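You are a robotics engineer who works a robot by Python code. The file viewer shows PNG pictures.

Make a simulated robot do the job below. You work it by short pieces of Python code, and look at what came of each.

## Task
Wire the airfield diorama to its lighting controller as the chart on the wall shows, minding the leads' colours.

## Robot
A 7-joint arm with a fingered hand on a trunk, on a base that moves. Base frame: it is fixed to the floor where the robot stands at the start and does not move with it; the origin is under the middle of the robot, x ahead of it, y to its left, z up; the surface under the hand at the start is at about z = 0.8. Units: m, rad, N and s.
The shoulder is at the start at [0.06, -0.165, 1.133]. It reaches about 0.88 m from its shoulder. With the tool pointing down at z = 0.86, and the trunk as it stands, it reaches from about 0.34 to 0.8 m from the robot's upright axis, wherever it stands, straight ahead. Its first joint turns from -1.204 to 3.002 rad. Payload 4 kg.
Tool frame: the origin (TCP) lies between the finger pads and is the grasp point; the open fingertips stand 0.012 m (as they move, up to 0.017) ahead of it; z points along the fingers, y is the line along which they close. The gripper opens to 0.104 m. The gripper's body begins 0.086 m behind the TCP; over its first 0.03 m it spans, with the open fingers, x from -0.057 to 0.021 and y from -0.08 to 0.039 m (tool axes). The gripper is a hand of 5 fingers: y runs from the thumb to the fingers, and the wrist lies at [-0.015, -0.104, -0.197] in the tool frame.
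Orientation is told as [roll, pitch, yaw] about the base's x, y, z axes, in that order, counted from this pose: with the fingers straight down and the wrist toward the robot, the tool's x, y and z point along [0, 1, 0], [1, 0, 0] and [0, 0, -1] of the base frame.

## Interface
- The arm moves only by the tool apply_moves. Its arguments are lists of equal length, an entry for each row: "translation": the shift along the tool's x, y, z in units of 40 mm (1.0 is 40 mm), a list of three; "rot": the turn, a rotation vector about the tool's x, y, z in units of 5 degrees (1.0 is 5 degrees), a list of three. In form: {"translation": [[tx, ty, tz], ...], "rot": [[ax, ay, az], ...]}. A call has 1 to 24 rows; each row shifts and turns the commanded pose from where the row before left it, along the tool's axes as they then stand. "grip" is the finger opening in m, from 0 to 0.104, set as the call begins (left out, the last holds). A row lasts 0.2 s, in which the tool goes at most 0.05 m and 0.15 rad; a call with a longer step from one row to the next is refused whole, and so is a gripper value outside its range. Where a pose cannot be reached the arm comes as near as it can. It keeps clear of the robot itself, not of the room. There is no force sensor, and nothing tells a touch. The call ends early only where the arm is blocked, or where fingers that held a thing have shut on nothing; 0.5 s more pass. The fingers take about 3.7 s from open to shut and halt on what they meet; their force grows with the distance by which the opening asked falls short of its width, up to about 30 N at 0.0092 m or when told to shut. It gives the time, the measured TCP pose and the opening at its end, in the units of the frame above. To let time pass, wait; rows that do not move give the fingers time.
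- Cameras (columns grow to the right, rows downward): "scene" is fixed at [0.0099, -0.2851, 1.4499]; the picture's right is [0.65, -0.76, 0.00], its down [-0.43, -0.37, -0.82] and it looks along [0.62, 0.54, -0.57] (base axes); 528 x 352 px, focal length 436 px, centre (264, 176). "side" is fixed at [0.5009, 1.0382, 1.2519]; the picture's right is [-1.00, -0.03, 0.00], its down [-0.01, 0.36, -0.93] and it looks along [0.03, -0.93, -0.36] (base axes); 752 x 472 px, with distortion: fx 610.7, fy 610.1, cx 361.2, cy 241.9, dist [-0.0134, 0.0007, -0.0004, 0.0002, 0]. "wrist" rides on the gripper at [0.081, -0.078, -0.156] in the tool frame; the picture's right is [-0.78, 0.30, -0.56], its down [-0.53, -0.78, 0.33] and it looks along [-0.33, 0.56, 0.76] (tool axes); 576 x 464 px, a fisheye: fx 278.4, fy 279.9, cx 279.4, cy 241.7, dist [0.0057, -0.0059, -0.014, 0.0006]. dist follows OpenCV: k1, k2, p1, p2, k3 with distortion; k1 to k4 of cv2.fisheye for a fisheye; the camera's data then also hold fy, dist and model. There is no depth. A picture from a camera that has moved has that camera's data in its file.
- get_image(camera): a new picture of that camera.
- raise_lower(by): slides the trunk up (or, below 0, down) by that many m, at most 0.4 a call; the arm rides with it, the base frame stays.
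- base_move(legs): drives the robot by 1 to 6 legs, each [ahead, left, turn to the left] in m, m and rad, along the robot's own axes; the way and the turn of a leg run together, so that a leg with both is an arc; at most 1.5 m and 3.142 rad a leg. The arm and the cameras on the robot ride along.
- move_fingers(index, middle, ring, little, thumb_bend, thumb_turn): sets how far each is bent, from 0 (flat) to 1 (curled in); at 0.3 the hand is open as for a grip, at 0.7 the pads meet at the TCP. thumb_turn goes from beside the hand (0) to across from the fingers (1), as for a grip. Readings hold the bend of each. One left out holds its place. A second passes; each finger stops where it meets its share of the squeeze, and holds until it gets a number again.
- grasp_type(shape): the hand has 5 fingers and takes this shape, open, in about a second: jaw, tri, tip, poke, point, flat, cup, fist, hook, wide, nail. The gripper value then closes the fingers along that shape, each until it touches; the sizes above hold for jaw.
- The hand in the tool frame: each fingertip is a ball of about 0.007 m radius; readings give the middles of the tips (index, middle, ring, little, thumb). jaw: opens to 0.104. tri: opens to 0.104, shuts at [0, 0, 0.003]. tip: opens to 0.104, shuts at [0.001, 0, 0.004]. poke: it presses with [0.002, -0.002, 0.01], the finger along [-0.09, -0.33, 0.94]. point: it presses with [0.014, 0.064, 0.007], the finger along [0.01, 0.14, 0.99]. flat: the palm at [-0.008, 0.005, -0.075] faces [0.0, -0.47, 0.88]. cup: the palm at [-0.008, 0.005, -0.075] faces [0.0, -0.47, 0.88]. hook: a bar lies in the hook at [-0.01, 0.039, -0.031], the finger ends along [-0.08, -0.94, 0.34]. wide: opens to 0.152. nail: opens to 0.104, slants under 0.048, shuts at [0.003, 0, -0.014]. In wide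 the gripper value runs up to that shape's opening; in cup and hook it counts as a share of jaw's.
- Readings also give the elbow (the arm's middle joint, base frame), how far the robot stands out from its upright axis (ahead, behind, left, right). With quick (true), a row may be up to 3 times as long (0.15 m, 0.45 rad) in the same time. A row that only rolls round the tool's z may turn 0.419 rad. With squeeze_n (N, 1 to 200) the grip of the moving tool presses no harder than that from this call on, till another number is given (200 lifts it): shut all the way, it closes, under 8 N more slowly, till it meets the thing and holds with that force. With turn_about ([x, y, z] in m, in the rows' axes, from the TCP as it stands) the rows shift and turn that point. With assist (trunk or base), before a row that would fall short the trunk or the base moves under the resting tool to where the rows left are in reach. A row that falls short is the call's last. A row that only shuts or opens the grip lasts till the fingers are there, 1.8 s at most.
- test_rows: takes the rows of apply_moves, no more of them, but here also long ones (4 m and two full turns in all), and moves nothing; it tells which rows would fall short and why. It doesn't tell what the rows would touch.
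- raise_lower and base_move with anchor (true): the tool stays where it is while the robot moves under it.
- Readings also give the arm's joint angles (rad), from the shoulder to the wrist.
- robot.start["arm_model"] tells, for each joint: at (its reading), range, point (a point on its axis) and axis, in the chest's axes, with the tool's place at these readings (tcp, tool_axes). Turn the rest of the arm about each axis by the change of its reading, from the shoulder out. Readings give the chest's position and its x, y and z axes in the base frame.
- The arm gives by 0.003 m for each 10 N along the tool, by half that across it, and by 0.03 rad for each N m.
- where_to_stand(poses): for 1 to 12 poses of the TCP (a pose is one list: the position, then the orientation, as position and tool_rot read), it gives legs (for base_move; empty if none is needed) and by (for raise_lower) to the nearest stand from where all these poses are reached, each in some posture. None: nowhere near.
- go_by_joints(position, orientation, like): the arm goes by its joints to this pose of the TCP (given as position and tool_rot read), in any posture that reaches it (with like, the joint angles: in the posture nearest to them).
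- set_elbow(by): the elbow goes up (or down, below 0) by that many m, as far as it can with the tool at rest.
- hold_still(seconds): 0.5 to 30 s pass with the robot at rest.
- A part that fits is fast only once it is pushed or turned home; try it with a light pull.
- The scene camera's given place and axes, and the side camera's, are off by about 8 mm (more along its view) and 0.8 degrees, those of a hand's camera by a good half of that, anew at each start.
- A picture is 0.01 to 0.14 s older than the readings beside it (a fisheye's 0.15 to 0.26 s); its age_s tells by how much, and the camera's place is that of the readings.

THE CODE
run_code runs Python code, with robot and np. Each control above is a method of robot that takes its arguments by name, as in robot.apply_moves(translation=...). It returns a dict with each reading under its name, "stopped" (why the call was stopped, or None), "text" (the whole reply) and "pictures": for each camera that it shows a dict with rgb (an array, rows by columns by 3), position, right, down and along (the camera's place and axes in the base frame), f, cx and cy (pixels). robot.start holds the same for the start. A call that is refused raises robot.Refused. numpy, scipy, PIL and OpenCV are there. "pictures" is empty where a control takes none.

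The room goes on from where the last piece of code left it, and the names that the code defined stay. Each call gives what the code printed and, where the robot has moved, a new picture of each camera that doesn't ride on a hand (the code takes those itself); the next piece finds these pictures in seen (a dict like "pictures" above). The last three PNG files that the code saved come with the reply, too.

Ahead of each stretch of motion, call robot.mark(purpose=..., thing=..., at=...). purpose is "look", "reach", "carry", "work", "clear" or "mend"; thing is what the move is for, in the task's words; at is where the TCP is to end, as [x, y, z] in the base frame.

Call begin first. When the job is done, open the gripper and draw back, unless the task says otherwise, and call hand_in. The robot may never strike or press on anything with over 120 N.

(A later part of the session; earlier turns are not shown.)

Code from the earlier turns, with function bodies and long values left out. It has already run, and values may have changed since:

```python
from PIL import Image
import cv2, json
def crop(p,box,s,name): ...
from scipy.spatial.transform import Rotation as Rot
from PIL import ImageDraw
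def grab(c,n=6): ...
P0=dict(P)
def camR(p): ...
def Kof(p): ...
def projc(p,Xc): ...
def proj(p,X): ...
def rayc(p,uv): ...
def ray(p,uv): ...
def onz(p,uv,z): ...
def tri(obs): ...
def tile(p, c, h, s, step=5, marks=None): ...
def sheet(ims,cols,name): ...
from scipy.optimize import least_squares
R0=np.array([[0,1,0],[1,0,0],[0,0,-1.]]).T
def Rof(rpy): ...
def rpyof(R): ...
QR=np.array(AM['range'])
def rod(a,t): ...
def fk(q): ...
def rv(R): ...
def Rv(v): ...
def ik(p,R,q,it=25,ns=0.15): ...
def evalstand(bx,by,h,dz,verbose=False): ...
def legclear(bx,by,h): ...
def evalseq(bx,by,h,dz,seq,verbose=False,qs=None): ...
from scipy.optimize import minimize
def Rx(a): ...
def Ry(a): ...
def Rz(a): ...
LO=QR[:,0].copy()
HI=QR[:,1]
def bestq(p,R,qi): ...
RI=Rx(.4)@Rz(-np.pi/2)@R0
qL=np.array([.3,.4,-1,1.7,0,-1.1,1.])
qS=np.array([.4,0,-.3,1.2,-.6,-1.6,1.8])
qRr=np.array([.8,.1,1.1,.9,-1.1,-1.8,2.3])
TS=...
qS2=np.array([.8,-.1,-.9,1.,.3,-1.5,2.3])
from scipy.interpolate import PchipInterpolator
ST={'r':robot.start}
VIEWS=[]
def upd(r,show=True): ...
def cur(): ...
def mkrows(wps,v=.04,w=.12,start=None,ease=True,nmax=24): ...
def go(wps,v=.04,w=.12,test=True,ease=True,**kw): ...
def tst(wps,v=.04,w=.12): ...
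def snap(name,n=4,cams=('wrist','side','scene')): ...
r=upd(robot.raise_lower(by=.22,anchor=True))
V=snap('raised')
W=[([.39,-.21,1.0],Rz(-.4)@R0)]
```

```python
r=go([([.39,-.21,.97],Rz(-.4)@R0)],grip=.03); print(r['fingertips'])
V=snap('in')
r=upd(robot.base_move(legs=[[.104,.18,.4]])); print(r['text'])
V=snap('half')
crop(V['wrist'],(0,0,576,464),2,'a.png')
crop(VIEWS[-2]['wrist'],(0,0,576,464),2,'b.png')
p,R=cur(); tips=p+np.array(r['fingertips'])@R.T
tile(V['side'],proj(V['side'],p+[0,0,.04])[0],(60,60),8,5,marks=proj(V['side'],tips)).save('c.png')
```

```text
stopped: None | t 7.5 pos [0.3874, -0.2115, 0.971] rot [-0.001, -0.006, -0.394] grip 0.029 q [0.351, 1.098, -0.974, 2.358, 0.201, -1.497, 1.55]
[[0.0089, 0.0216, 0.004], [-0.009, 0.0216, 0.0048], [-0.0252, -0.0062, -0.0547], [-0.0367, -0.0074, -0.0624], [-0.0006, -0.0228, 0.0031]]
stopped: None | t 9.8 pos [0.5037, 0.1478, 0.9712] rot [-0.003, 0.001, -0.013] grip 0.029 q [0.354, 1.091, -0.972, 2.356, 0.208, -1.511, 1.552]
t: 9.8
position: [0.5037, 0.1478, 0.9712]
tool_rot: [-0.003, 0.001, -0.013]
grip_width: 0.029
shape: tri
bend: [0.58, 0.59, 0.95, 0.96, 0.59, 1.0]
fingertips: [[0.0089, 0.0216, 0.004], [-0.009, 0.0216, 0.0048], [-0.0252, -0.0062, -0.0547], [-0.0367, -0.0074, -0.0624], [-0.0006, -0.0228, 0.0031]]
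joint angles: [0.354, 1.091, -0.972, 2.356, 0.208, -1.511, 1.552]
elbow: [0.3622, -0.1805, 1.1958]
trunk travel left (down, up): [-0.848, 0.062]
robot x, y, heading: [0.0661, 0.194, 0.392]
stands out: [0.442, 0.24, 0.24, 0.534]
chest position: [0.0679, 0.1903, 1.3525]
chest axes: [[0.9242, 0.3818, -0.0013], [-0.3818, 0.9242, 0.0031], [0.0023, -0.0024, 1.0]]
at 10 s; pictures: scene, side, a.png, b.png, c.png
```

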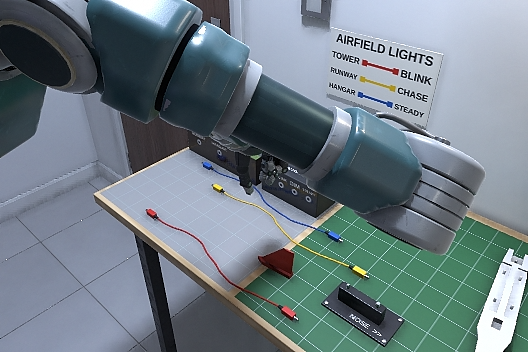

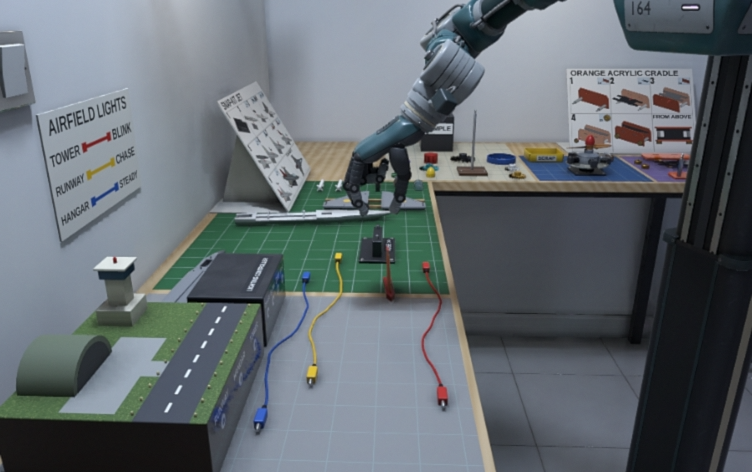

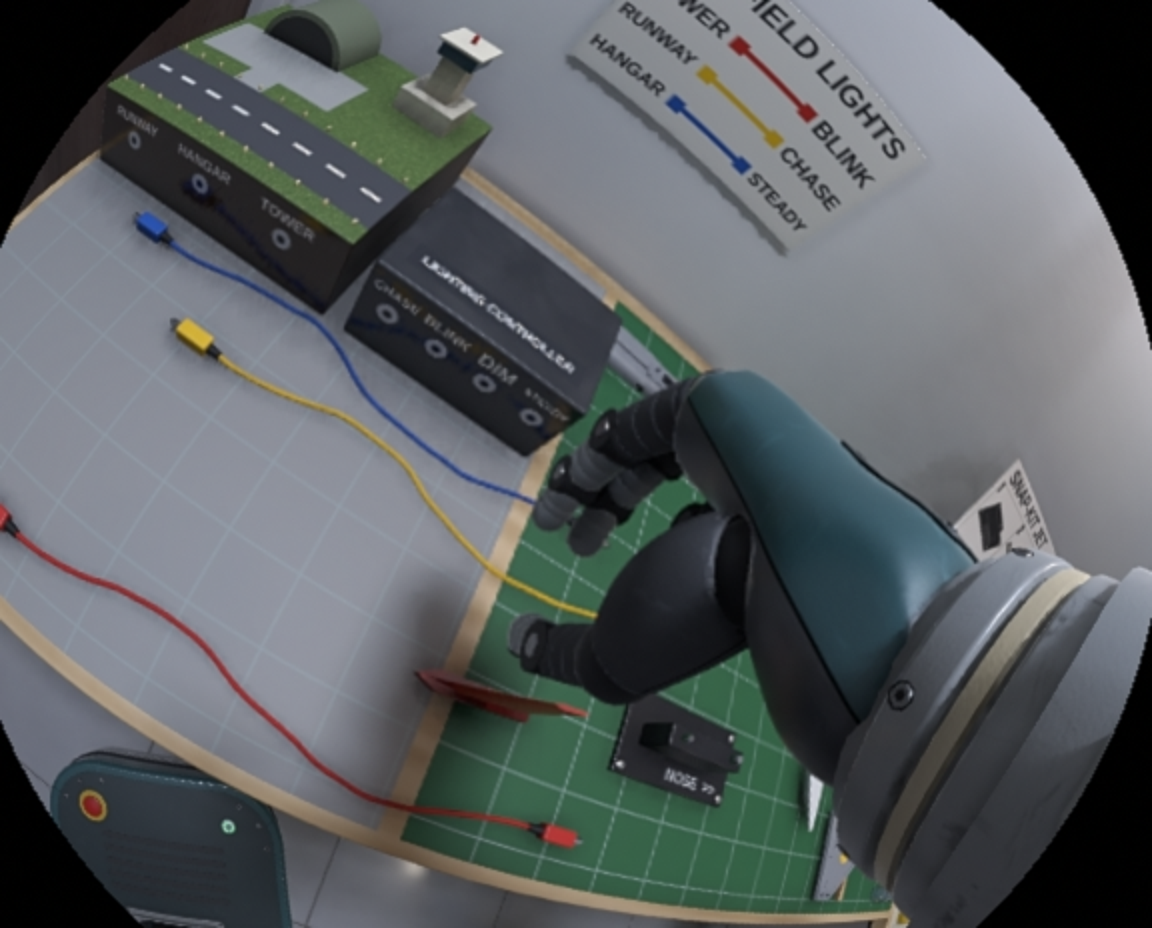

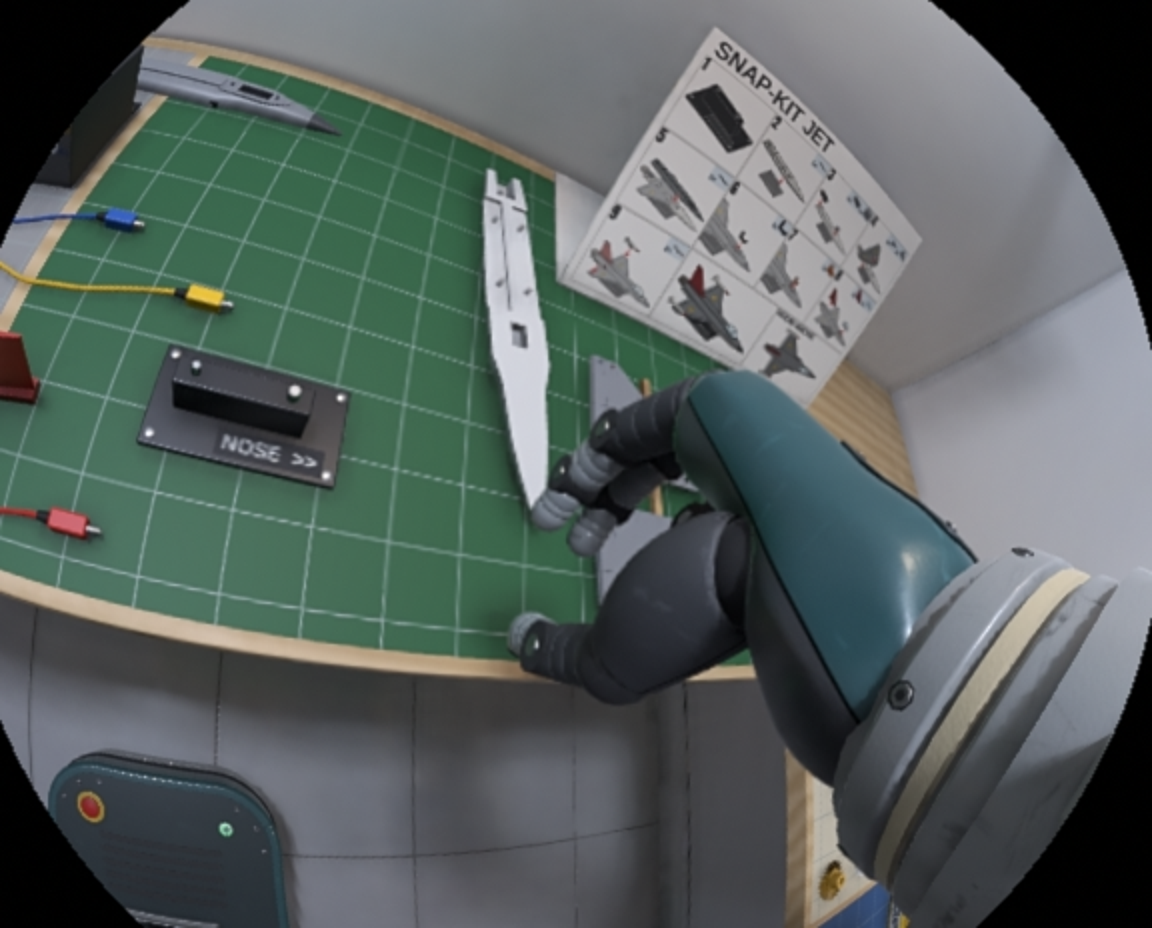

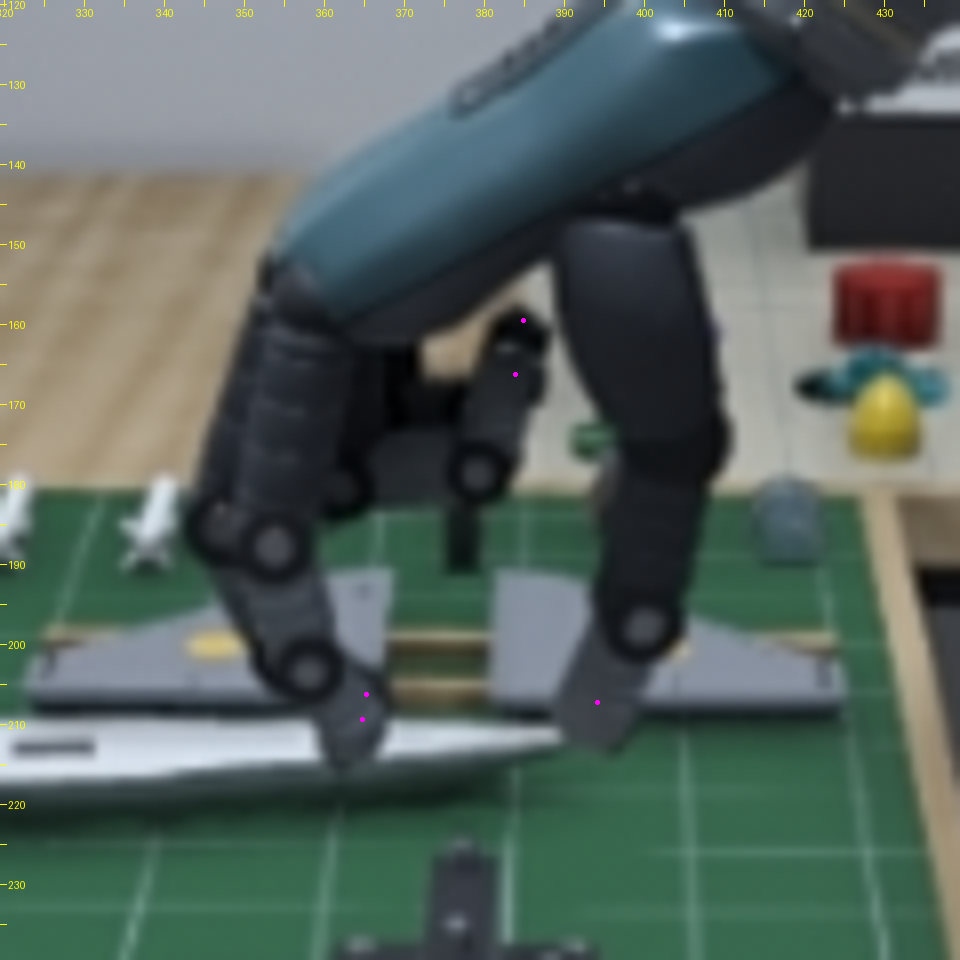

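```python
r=upd(robot.base_move(legs=[[.138,.166,0]])); print(r['text'])
V=snap('stand')
crop(V['wrist'],(0,0,576,464),2,'a.png')
```

```text
stopped: None | t 12.1 pos [0.5696, 0.3513, 0.9718] rot [-0.003, 0.001, -0.013] grip 0.029 q [0.354, 1.091, -0.972, 2.356, 0.208, -1.511, 1.552]
t: 12.1
position: [0.5696, 0.3513, 0.9718]
tool_rot: [-0.003, 0.001, -0.013]
grip_width: 0.029
shape: tri
bend: [0.58, 0.59, 0.95, 0.96, 0.59, 1.0]
fingertips: [[0.0089, 0.0216, 0.004], [-0.009, 0.0216, 0.0048], [-0.0252, -0.0062, -0.0547], [-0.0367, -0.0074, -0.0624], [-0.0006, -0.0228, 0.0031]]
joint angles: [0.354, 1.091, -0.972, 2.356, 0.208, -1.511, 1.552]
elbow: [0.4279, 0.0218, 1.1953]
trunk travel left (down, up): [-0.848, 0.062]
robot x, y, heading: [0.1294, 0.3973, 0.389]
stands out: [0.442, 0.24, 0.24, 0.534]
chest position: [0.1338, 0.3916, 1.3536]
chest axes: [[0.9239, 0.3826, -0.0013], [-0.3826, 0.9239, 0.0031], [0.0023, -0.0023, 1.0]]
at 12 s; pictures: scene, side, a.png
```

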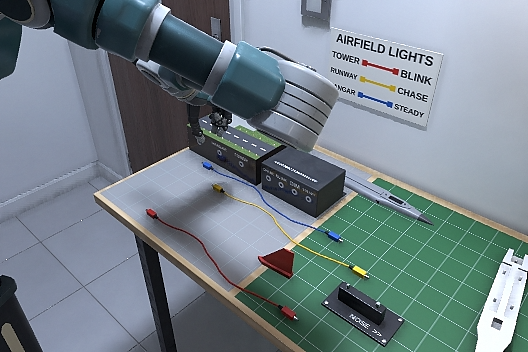

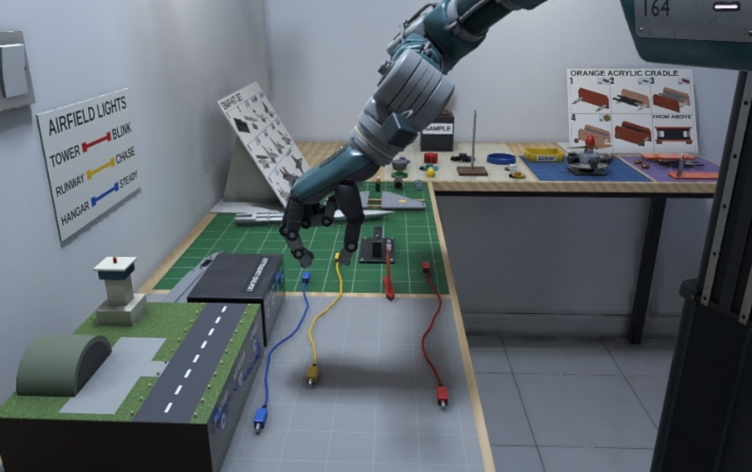

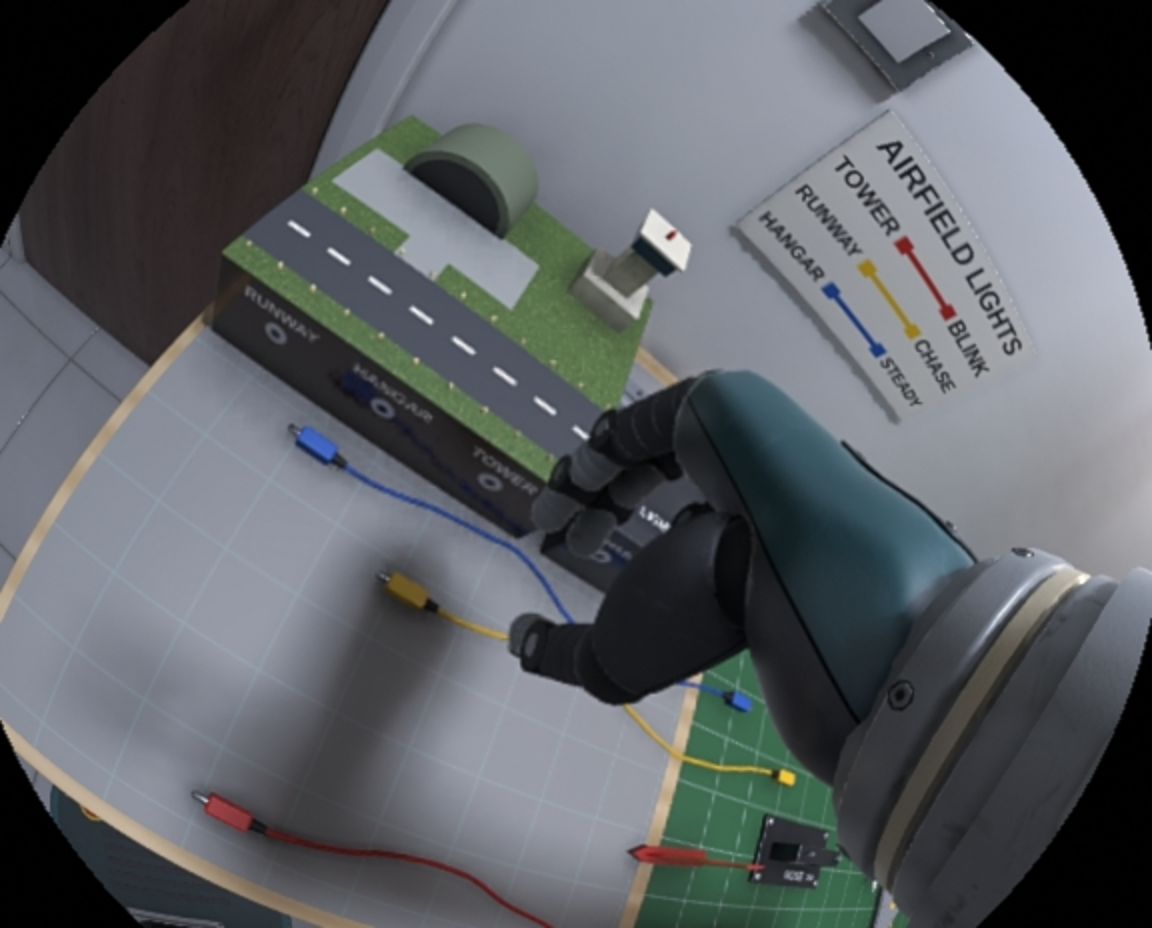

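```python
print(tri([(VIEWS[3]['wrist'],(97,167.5)),(VIEWS[4]['wrist'],(203.5,295.5)),(P0['side'],(312,375))]))
r=go([([.588,.363,.845],R0)],v=.035)
V=snap('preYL',6)
crop(V['wrist'],(0,0,576,464),2.5,'a.png')
print({k:v for k,v in V['wrist'].items() if k not in('rgb','rd')})
for V in VIEWS:
    p=np.array(V['r']['position']);R=Rof(V['r']['tool_rot']);w=V['wrist']
    print(V['name'],R.T@(w['position']-p),rv(R.T@camR(w)))
```

```text
(array([0.5924, 0.3597, 0.8072]), [array([-1.6,  1.7]), array([-0.6,  1.2]), array([-3.2, -1.4])])
stopped: None | t 13.5 pos [0.5885, 0.3628, 0.8417] rot [0.001, -0.001, -0.001] grip 0.029 q [0.269, 0.915, -1.072, 1.972, -0.009, -1.239, 1.59]
{'position': array([0.5102, 0.445 , 0.9986]), 'right': array([ 0.293 , -0.7767,  0.5575]), 'down': array([-0.7765, -0.5336, -0.3352]), 'along': array([ 0.5579, -0.3346, -0.7595]), 'f': 278.4, 'cx': 279.4, 'cy': 241.7, 'fy': 279.9, 'dist': array([ 0.0057, -0.0059, -0.014 ,  0.0006]), 'model': 'fisheye', 'age_s': 0.227}
start [ 0.0832 -0.0791 -0.1551] [-0.6748  0.6698  2.5066]
raised [ 0.0817 -0.0777 -0.1547] [-0.6761  0.6688  2.5063]
in [ 0.0824 -0.0787 -0.1563] [-0.6699  0.6715  2.5081]
half [ 0.0812 -0.0778 -0.1569] [-0.6742  0.674   2.5053]
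stand [ 0.0804 -0.0786 -0.1551] [-0.672   0.6729  2.5051]
preYL [ 0.0823 -0.0782 -0.1569] [-0.6757  0.6746  2.5063]
at 14 s; pictures: scene, side, a.png
```

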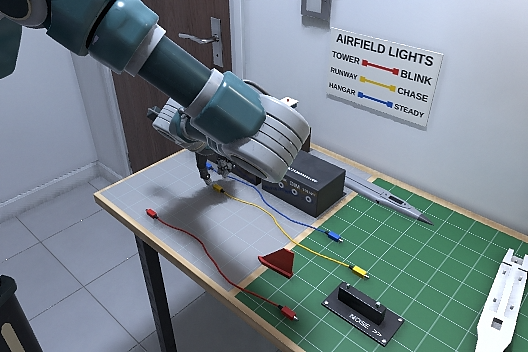

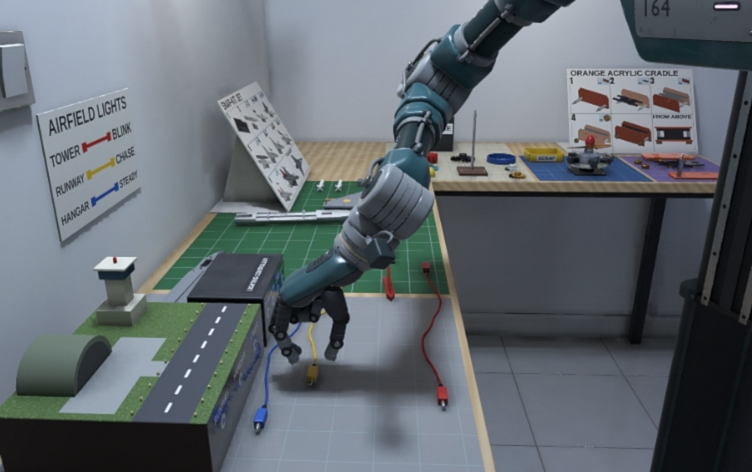

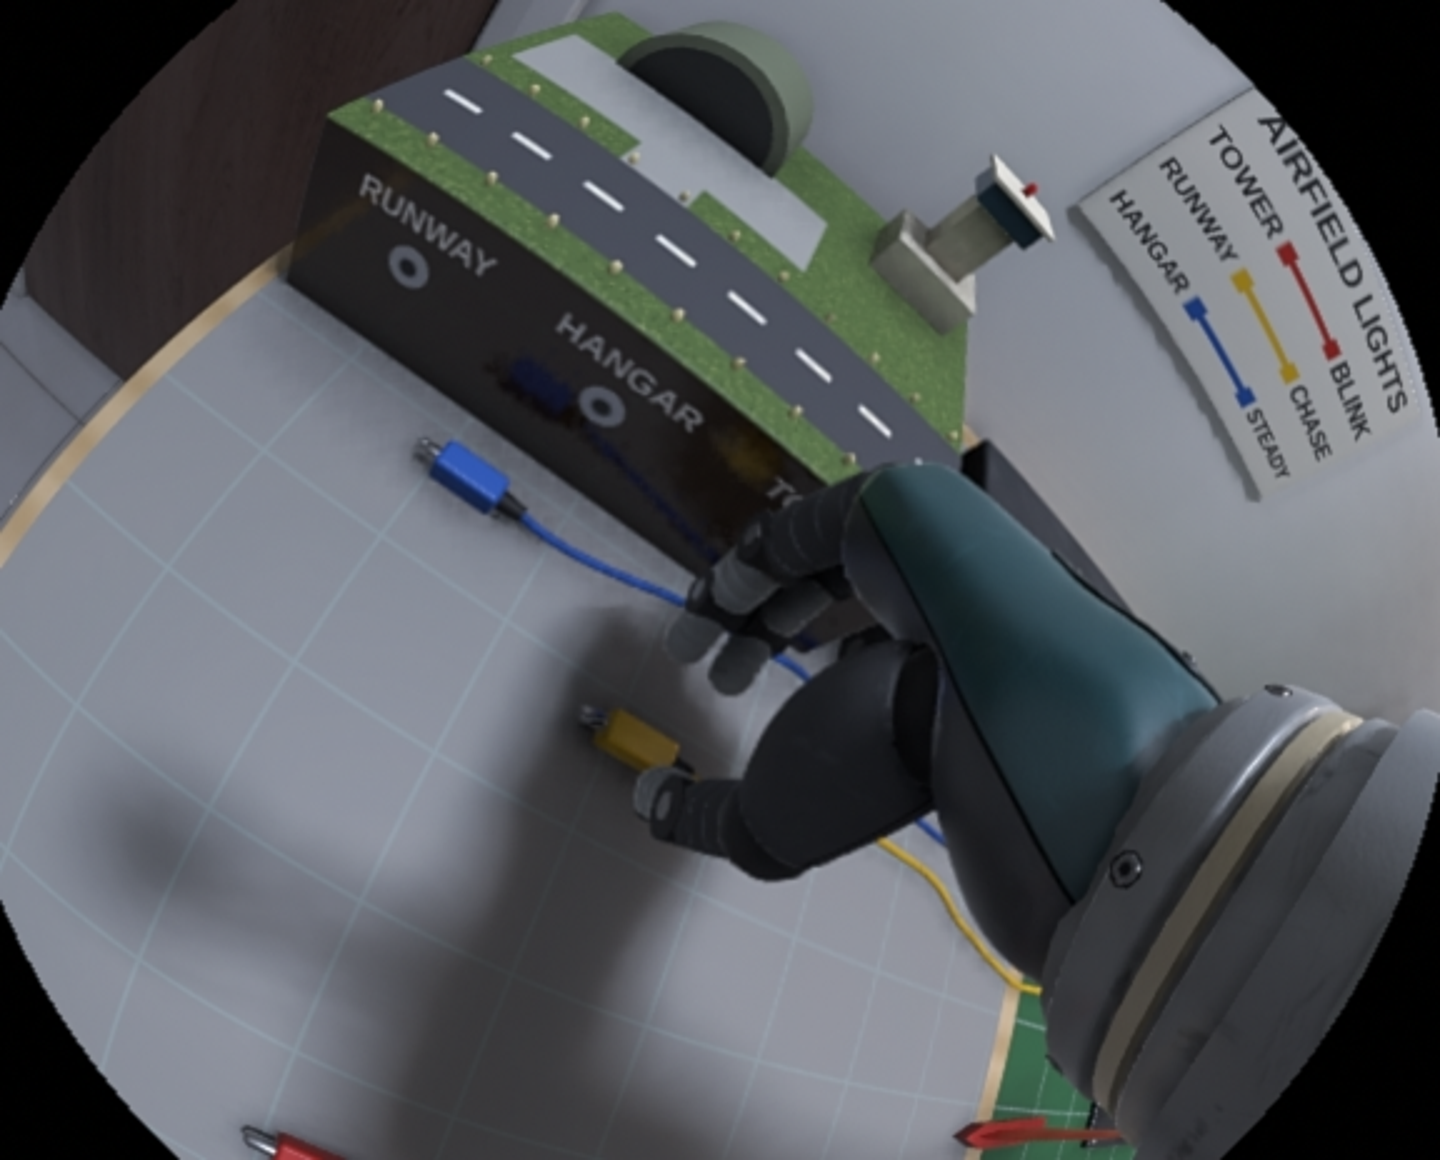

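```python
def rectify(p,o,ax,ay,nx,ny,res,img=None):
    u,v=np.meshgrid((np.arange(nx)-(nx-1)/2)*res,(np.arange(ny)-(ny-1)/2)*res)
    X=np.array(o)+u.reshape(-1,1)*np.array(ax)+v.reshape(-1,1)*np.array(ay)
    uv=proj(p,X).astype(np.float32).reshape(ny,nx,2)
    return cv2.remap(p['rgb'] if img is None else img,uv[...,0],uv[...,1],cv2.INTER_CUBIC)
ims=[]
for p in [P0['scene'],P0['side'],VIEWS[0]['wrist'],VIEWS[3]['wrist'],VIEWS[4]['wrist'],VIEWS[5]['wrist']]:
    im=Image.fromarray(rectify(p,[.55,.25,.801],[0,-1,0],[-1,0,0],701,401,.001)); d=ImageDraw.Draw(im)
    for i in range(0,701,50):
        for j in range(0,401,50): d.ellipse([i-1,j-1,i+1,j+1],fill=(255,0,255))
    ims.append(im)
sheet(ims,2,'a.png')
ims=[]
for p in [P0['scene'],P0['side'],VIEWS[0]['wrist'],VIEWS[3]['wrist'],VIEWS[4]['wrist'],VIEWS[5]['wrist']]:
    im=Image.fromarray(rectify(p,[.75,.35,.880],[0,-1,0],[-1,0,0],601,301,.001)); d=ImageDraw.Draw(im)
    for i in range(0,701,50):
        for j in range(0,401,50): d.ellipse([i-1,j-1,i+1,j+1],fill=(255,0,255))
    ims.append(im)
sheet(ims,2,'b.png')
```

```text
at 14 s; pictures: a.png, b.png
```

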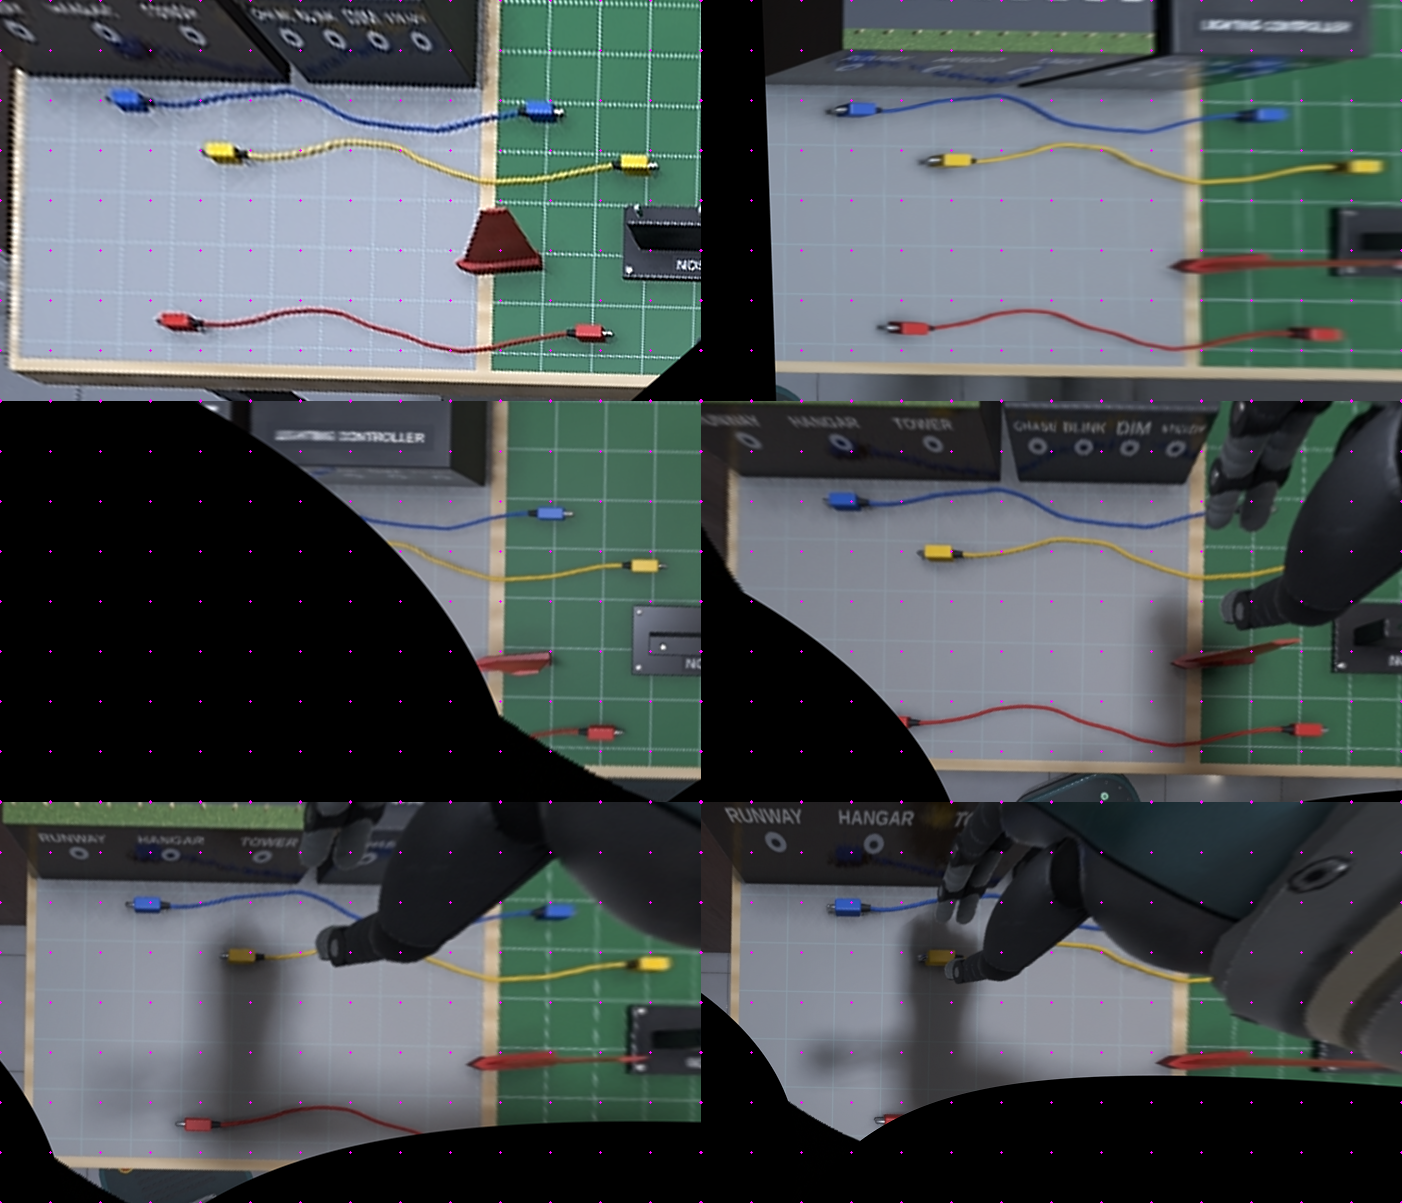

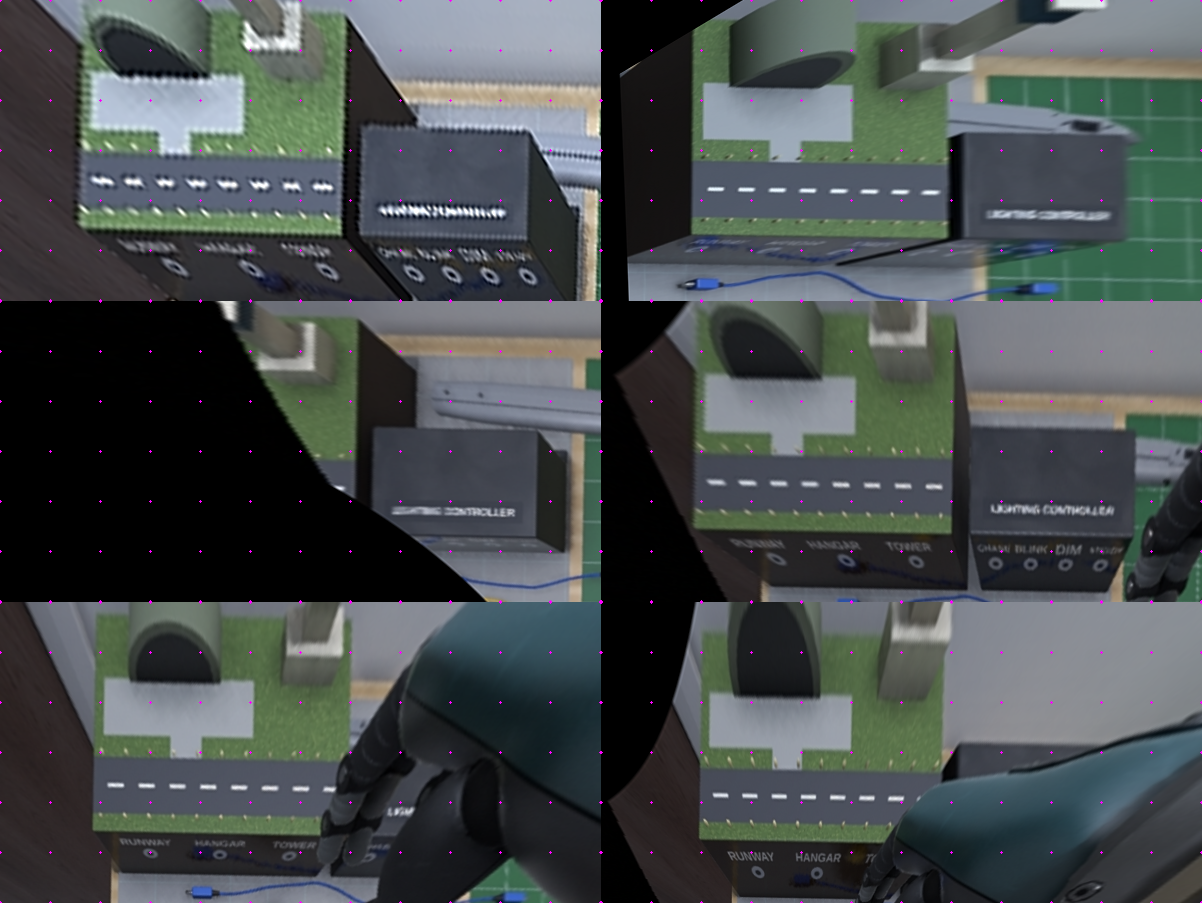

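```python
from scipy.ndimage import gaussian_filter1d, median_filter, gaussian_filter
HM=np.zeros((464,576),np.uint8); cv2.circle(HM,(279,242),285,1,-1); HM[:3]=0;HM[-3:]=0;HM[:,:3]=0
cv2.fillPoly(HM,[np.array([(258,250),(275,215),(300,195),(345,178),(385,180),(500,268),(576,275),(576,464),(440,464),(410,400),(375,365),(365,335),(310,358),(275,348),(248,325),(250,290)],np.int32)],0)
HMo=HM.copy(); cv2.fillPoly(HMo,[np.array([(230,350),(300,290),(330,350),(250,390),(230,385)],np.int32)],0)
W0=dict(zt=.801,gx=.497,gy=.369,gsx=.05,gsy=.05,ga=0.,hx=.5,hy=.049,hsx=.05,hsy=.05,ha=0.,hz=0.,
        dx=.713,dy=.428,dz=.88,ds=.0307,da=0.,sx=.665,sy=.43,sz=.845,ss=.079,cx=.665,cy=.2,cz=.845,cs=.039,ca=0.,pu=-.25,pv=-.25)
WS=dict(zt=.01,gx=.02,gy=.02,gsx=.001,gsy=.001,ga=.02,hx=.02,hy=.02,hsx=.001,hsy=.001,ha=.02,hz=.0003,dx=.02,dy=.02,dz=.02,ds=.002,da=.02,sx=.02,sy=.02,sz=.02,ss=.005,cx=.02,cy=.02,cz=.02,cs=.005,ca=.02,pu=.3,pv=.3)
Wd=dict(W0); CAL=dict(scene=np.zeros(6),side=np.zeros(6),he=np.zeros(6)); DV={}; FP={}
SN=dict(RUNWAY=('s',1),HANGAR=('s',0),TOWER=('s',-1),CHASE=('c',1.5),BLINK=('c',.5),DIM=('c',-.5),STEADY=('c',-1.5))
def fpos(k,W=None,F=None):
    W=W or Wd; t=k[0]
    if t in'gh':
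        a=W[t+'a'];u=k[1]*W[t+'sx'];v=k[2]*W[t+'sy']
        return np.array([W[t+'x']+u-a*v,W[t+'y']+v+a*u,W['zt']+(W['hz'] if t=='h' else 0)])
    if t=='f': return (F or FP)[k[1]]
    a=W['ca'] if t=='c' else W['da'];v=k[1]*W[t+'s']
    return np.array([W[t+'x']-a*v,W[t+'y']+v,W[t+'z']])
HE_t=np.mean([Rof(V['r']['tool_rot']).T@(V['wrist']['position']-V['r']['position']) for V in VIEWS],0); HE_t=np.clip(HE_t,np.array([.081,-.078,-.156])-.0004,np.array([.081,-.078,-.156])+.0004)
HE_R=Rot.from_matrix([Rof(V['r']['tool_rot']).T@camR(V['wrist']) for V in VIEWS]).mean().as_matrix()
def toolnom(i):
    V=VIEWS[i]
    if 'tn' not in V:
        w=V['wrist'];Ra=camR(w)@HE_R.T;Rb=Rof(V['r']['tool_rot']);R=Ra@Rv(.5*rv(Ra.T@Rb))
        V['tn']=(.5*(w['position']-Ra@HE_t)+.5*np.array(V['r']['position']),R)
    return V['tn']
def tool(i,D=None):
    p,R=toolnom(i);d=(D or DV).get(i,np.zeros(6)); return p+d[:3],Rv(d[3:])@R
def setcam(p,pos,R,W):
    q=dict(p);q['position']=pos;q['right'],q['down'],q['along']=R.T;q['cx']=p['cx']+W['pu'];q['cy']=p['cy']+W['pv'];return q
def camtool(C=None,W=None,i=0):
    h=(C or CAL)['he']; return setcam(VIEWS[i]['wrist'],HE_t+h[:3],Rv(h[3:])@HE_R,W or Wd)
def cam(i,c='wrist',C=None,D=None,W=None):
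    C=C or CAL;W=W or Wd;i=i%len(VIEWS);p=VIEWS[i][c]
    if c=='wrist':
        tp,tR=tool(i,D);h=C['he']; return setcam(p,tp+tR@(HE_t+h[:3]),tR@Rv(h[3:])@HE_R,W)
    return setcam(p,p['position']+C[c][:3],Rv(C[c][3:])@camR(p),W)
def visible(p,X,mask):
    Xc=(np.atleast_2d(X)-p['position'])@camR(p)
    if (Xc[:,2]/np.linalg.norm(Xc,axis=1)<.4).any(): return False
    uv=np.round(proj(p,X)).astype(int);H,Wi=p['rgb'].shape[:2]
    if (uv<2).any() or (uv[:,0]>Wi-3).any() or (uv[:,1]>H-3).any(): return False
    return True if mask is None else bool(mask[uv[:,1],uv[:,0]].all())
def peak(pr,res,win):
    pr=gaussian_filter1d(pr,.0005/res)-median_filter(pr,int(.012/res)|1,mode='nearest');n=len(pr);c=(n-1)//2;w=int(win/res)
    j=c-w+np.argmax(pr[c-w:c+w+1])
    if abs(j-c)>=w: return None
    oth=np.r_[pr[:max(0,j-int(.004/res))],pr[j+int(.004/res):]]
    if pr[j]<2.0 or pr[j]<2.2*np.abs(oth).max(): return None
    a=j;b=j
    while a>0 and pr[a-1]>.35*pr[j]:a-=1
    while b<n-1 and pr[b+1]>.35*pr[j]:b+=1
    wv=pr[a:b+1]-.35*pr[j]; return ((np.arange(a,b+1)*wv).sum()/wv.sum()-c)*res
def boxhid(p,X):
    t=np.linspace(0,1,200)[1:,None];Q=X+(p['position']-X)*t
    return ((Q[:,0]>.662)&(Q[:,0]<.88)&(Q[:,1]>.11)&(Q[:,1]<.565)&(Q[:,2]<.885)).any()
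EX,EY,EZ=np.eye(3)
def detect(i,c,win):
    p=cam(i,c);mask=None if c!='wrist' else (HMo if VIEWS[i]['r']['grip_width']>.04 else HM);out={}
    f=p['rgb'].astype(np.float32);ch=(f[...,1]+f[...,2])-1.2*f[...,0];g=f.mean(2);res=.0004
    n=int(2*(win+.009)/res)|1
    for k in [('g',a,b) for a in range(-1,4) for b in range(-4,4)]+[('h',a,b) for a in range(-1,8) for b in range(-5,1)]:
        X=fpos(k)
        if np.linalg.norm(X-p['position'])>(.6 if c=='wrist' else 1.3) or boxhid(p,X): continue
        if not visible(p,X+.007*np.array([[1,1,0],[1,-1,0],[-1,1,0],[-1,-1,0]]),mask):continue
        im=rectify(p,X,EX,EY,n,n,res,ch)
        a=peak(np.median(im,0),res,win);b=peak(np.median(im,1),res,win)
        if a is not None and b is not None: out[k]=proj(p,X+[a,b,0])[0]
    def match(X,ax,ay,T,img,thr):
        m=int(win/res);im=rectify(p,X,ax,ay,T.shape[1]+2*m,T.shape[0]+2*m,res,img)
        J=np.c_[proj(p,X+ax*res)[0]-proj(p,X)[0],proj(p,X+ay*res)[0]-proj(p,X)[0]]
        uu,vv=np.meshgrid(np.arange(-20,21),np.arange(-20,21));q=np.stack([uu,vv],-1)@J.T;Kk=np.exp(-(q**2).sum(-1)/2/.75**2);T=cv2.filter2D(T,-1,(Kk/Kk.sum()).astype(np.float32),borderType=cv2.BORDER_REPLICATE)
        M=cv2.matchTemplate(im,T,cv2.TM_CCOEFF_NORMED);y,x=np.unravel_index(M.argmax(),M.shape)
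        if M.max()<thr or min(x,y)==0 or max(x,y)==2*m:return None
        dx=.5*(M[y,x-1]-M[y,x+1])/(M[y,x-1]-2*M[y,x]+M[y,x+1]);dy=.5*(M[y-1,x]-M[y+1,x])/(M[y-1,x]-2*M[y,x]+M[y+1,x])
        return proj(p,X+ax*(x+dx-m)*res+ay*(y+dy-m)*res)[0]
    u,v=np.meshgrid(np.arange(-18,19)*res,np.arange(-34,35)*res);TD=((abs(u)<.0015)&(abs(v)<.0079)).astype(np.float32)
    for j in np.arange(8)-3.5:
        k=('d',j);X=fpos(k)
        if visible(p,[X+[0,.011,0],X-[0,.011,0]],mask):
            m=match(X,EX,EY,TD,g,.8)
            if m is not None: out[k]=m
    u,v=np.meshgrid(np.arange(-25,26)*res,np.arange(-25,26)*res);rr=np.hypot(u,v);TSk=((rr<.0075)&(rr>.003)).astype(np.float32)
    for nme,k in SN.items():
        X=fpos(k);d=p['position']-X
        if nme in VIEWS[i].get('used',()): continue
        if -d[0]/np.linalg.norm(d)>.17 and visible(p,[X+[0,.009,0],X-[0,.009,0],X+[0,0,.009],X-[0,0,.009]],mask):
            m=match(X,EY,EZ,TSk,g if c!='side' else f[...,2].copy(),.7)
            if m is not None: out[k]=m
    return out
OBS={};MAN={};EXTRA=[]
def BA(verbose=True):
    wk=list(W0);vi=sorted({i for i,c in list(OBS)+list(MAN) if c=='wrist'});fk_=list(FP)
    AO={k:{**OBS.get(k,{}),**MAN.get(k,{})} for k in set(OBS)|set(MAN)};AO={k:v for k,v in sorted(AO.items()) if v}
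    keys=list({k for o in AO.values() for k in o});ix={k:[keys.index(f) for f in o] for k,o in AO.items()};UV={k:np.array(list(o.values())) for k,o in AO.items()}
    def unp(x):
        W=dict(zip(wk,x));n=len(wk);C=dict(scene=x[n:n+6],side=x[n+6:n+12],he=x[n+12:n+18]);n+=18
        D={i:x[n+6*j:n+6*j+6] for j,i in enumerate(vi)};n+=6*len(vi)
        return W,C,D,{k:x[n+3*j:n+3*j+3] for j,k in enumerate(fk_)}
    def f(x,rep=False):
        W,C,D,F=unp(x);r=[];Xs=np.array([fpos(k,W,F) for k in keys])
        for (i,c) in AO:
            e=proj(cam(i,c,C,D,W),Xs[ix[i,c]])-UV[i,c]
            if rep:print(i,VIEWS[i]['name'],c,len(e),'med',np.median(np.linalg.norm(e,axis=1)).round(2),'max',np.linalg.norm(e,axis=1).max().round(1),D[i]*1000 if c=='wrist' else '')
            e=e/.2;nn=(e**2).sum(1,keepdims=True)+1e-12;r.append((e*np.sqrt(4*np.log1p(nn/4)/nn)).ravel())
        r.append([(W[k]-W0[k])/WS[k] for k in wk])
        r+=[C['scene']/np.repeat([.008,.012],3),C['side']/np.repeat([.008,.012],3),C['he']/np.repeat([.004,.007],3)]
        r+=[D[i]/np.repeat([.0007,.002],3) for i in vi]
        r+=[np.ravel(g(W,C,D,F)) for g in EXTRA]
        return np.concatenate(r)
    x=np.r_[[Wd[k] for k in wk],CAL['scene'],CAL['side'],CAL['he'],np.concatenate([DV.get(i,np.zeros(6)) for i in vi]),np.ravel([FP[k] for k in fk_])]
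    s=least_squares(f,x,x_scale='jac',max_nfev=25,ftol=1e-5);W,C,D,F=unp(s.x);Wd.update(W);CAL.update(C);DV.update(D);FP.update(F)
    sd=np.sqrt(np.diag(np.linalg.pinv(s.jac.T@s.jac)))
    if verbose:
        f(s.x,True);print({k:(round(float(W[k]),4),round(float(e),4)) for k,e in zip(wk,sd)});print(C,sd[len(wk)+12:len(wk)+18])
KS=[(0,'scene'),(0,'side')]+[(i,'wrist') for i in range(6)]
for win in (.014,.004):
    for k in KS: OBS[k]=detect(*k,win)
    BA()
ims=[]
for k in [(0,'scene'),(0,'side'),(2,'wrist'),(3,'wrist'),(4,'wrist'),(5,'wrist')]:
    im=Image.fromarray(VIEWS[k[0]][k[1]]['rgb']);d=ImageDraw.Draw(im)
    for m in OBS[k].values(): d.ellipse([m[0]-1,m[1]-1,m[0]+2,m[1]+2],fill=(255,0,255))
    ims.append(im)
sheet(ims,2,'a.png')
```

```text
0 start scene 72 med 0.09 max 0.2 
0 start side 36 med 0.16 max 0.5 
0 start wrist 43 med 0.08 max 0.3 [-0.0767  0.265   0.0173 -0.2254 -0.9912 -0.1392]
1 raised wrist 43 med 0.07 max 0.2 [ 0.0413 -0.8408 -0.0883 -1.7541  0.1879 -0.3365]
2 in wrist 36 med 0.09 max 0.4 [ 0.2752 -0.5113 -0.6688  1.1302  0.7572 -1.3648]
3 half wrist 38 med 0.07 max 6.3 [-0.3734  0.4268 -1.7068 -0.2087  0.5197  0.1158]
4 stand wrist 24 med 0.09 max 0.4 [ 0.0407  0.4864 -1.6884  0.2367 -0.1929  0.8937]
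5 preYL wrist 21 med 0.1 max 0.5 [-0.0717  0.1111  4.1981  0.9874 -0.6216  0.6445]
{'zt': (0.7974, 0.003), 'gx': (0.5106, 0.0019), 'gy': (0.3715, 0.0019), 'gsx': (0.0502, 0.0001), 'gsy': (0.0501, 0.0001), 'ga': (-0.0207, 0.0014), 'hx': (0.504, 0.002), 'hy': (0.0509, 0.002), 'hsx': (0.0503, 0.0001), 'hsy': (0.0502, 0.0001), 'ha': (-0.0196, 0.0014), 'hz': (0.0001, 0.0002), 'dx': (0.7186, 0.0021), 'dy': (0.4295, 0.0021), 'dz': (0.8777, 0.003), 'ds': (0.0312, 0.0001), 'da': (-0.0195, 0.0016), 'sx': (0.6724, 0.002), 'sy': (0.433, 0.002), 'sz': (0.8425, 0.003), 'ss': (0.0801, 0.0002), 'cx': (0.668, 0.002), 'cy': (0.2018, 0.0021), 'cz': (0.8424, 0.003), 'cs': (0.04, 0.0001), 'ca': (-0.0183, 0.0029), 'pu': (-0.1277, 0.2244), 'pv': (-0.1706, 0.2474)}
{'scene': array([ 0.0101, -0.0054, -0.0048, -0.0021, -0.0007,  0.0051]), 'side': array([ 0.0061,  0.012 ,  0.    , -0.0024, -0.0079, -0.0049]), 'he': array([ 0.0031,  0.0004, -0.0021, -0.0003, -0.0018,  0.0016])} [0.0019 0.0019 0.003  0.0013 0.0012 0.0016]
0 start scene 81 med 0.08 max 0.2 
0 start side 43 med 0.15 max 0.6 
0 start wrist 47 med 0.08 max 0.3 [-0.0758  0.2744  0.0622 -0.2709 -1.5858  0.2688]
1 raised wrist 47 med 0.08 max 0.3 [ 0.0212 -0.827  -0.0236 -1.8132 -0.3176 -0.0938]
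2 in wrist 41 med 0.1 max 0.4 [ 0.2763 -0.5427 -0.7781  0.9009  0.3971 -1.3726]
3 half wrist 45 med 0.08 max 0.3 [-0.3375  0.4147 -1.7831 -0.1968  0.3791  0.2164]
4 stand wrist 36 med 0.12 max 0.4 [ 0.1389  0.5075 -1.7334 -0.0556  0.2923  0.6871]
5 preYL wrist 29 med 0.12 max 0.4 [-0.19    0.1128  4.3207  1.3959  0.5953  0.0634]
{'zt': (0.7974, 0.003), 'gx': (0.5107, 0.0019), 'gy': (0.3715, 0.0019), 'gsx': (0.0502, 0.0001), 'gsy': (0.0501, 0.0001), 'ga': (-0.0201, 0.0014), 'hx': (0.5041, 0.002), 'hy': (0.0512, 0.002), 'hsx': (0.0503, 0.0001), 'hsy': (0.0502, 0.0001), 'ha': (-0.0193, 0.0014), 'hz': (0.0, 0.0002), 'dx': (0.7185, 0.002), 'dy': (0.4297, 0.0021), 'dz': (0.8777, 0.003), 'ds': (0.0312, 0.0001), 'da': (-0.0198, 0.0015), 'sx': (0.6723, 0.002), 'sy': (0.4333, 0.002), 'sz': (0.8426, 0.003), 'ss': (0.0801, 0.0002), 'cx': (0.668, 0.002), 'cy': (0.2021, 0.002), 'cz': (0.8425, 0.003), 'cs': (0.04, 0.0001), 'ca': (-0.018, 0.0026), 'pu': (0.036, 0.2057), 'pv': (-0.0472, 0.2326)}
{'scene': array([ 0.01  , -0.0056, -0.0046, -0.0023, -0.0007,  0.0052]), 'side': array([ 0.0066,  0.0118, -0.0003, -0.0023, -0.0077, -0.0057]), 'he': array([ 0.0034,  0.0006, -0.0022,  0.0001, -0.0023,  0.002 ])} [0.0019 0.0019 0.003  0.0012 0.0012 0.0016]
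at 14 s; pictures: a.png
```

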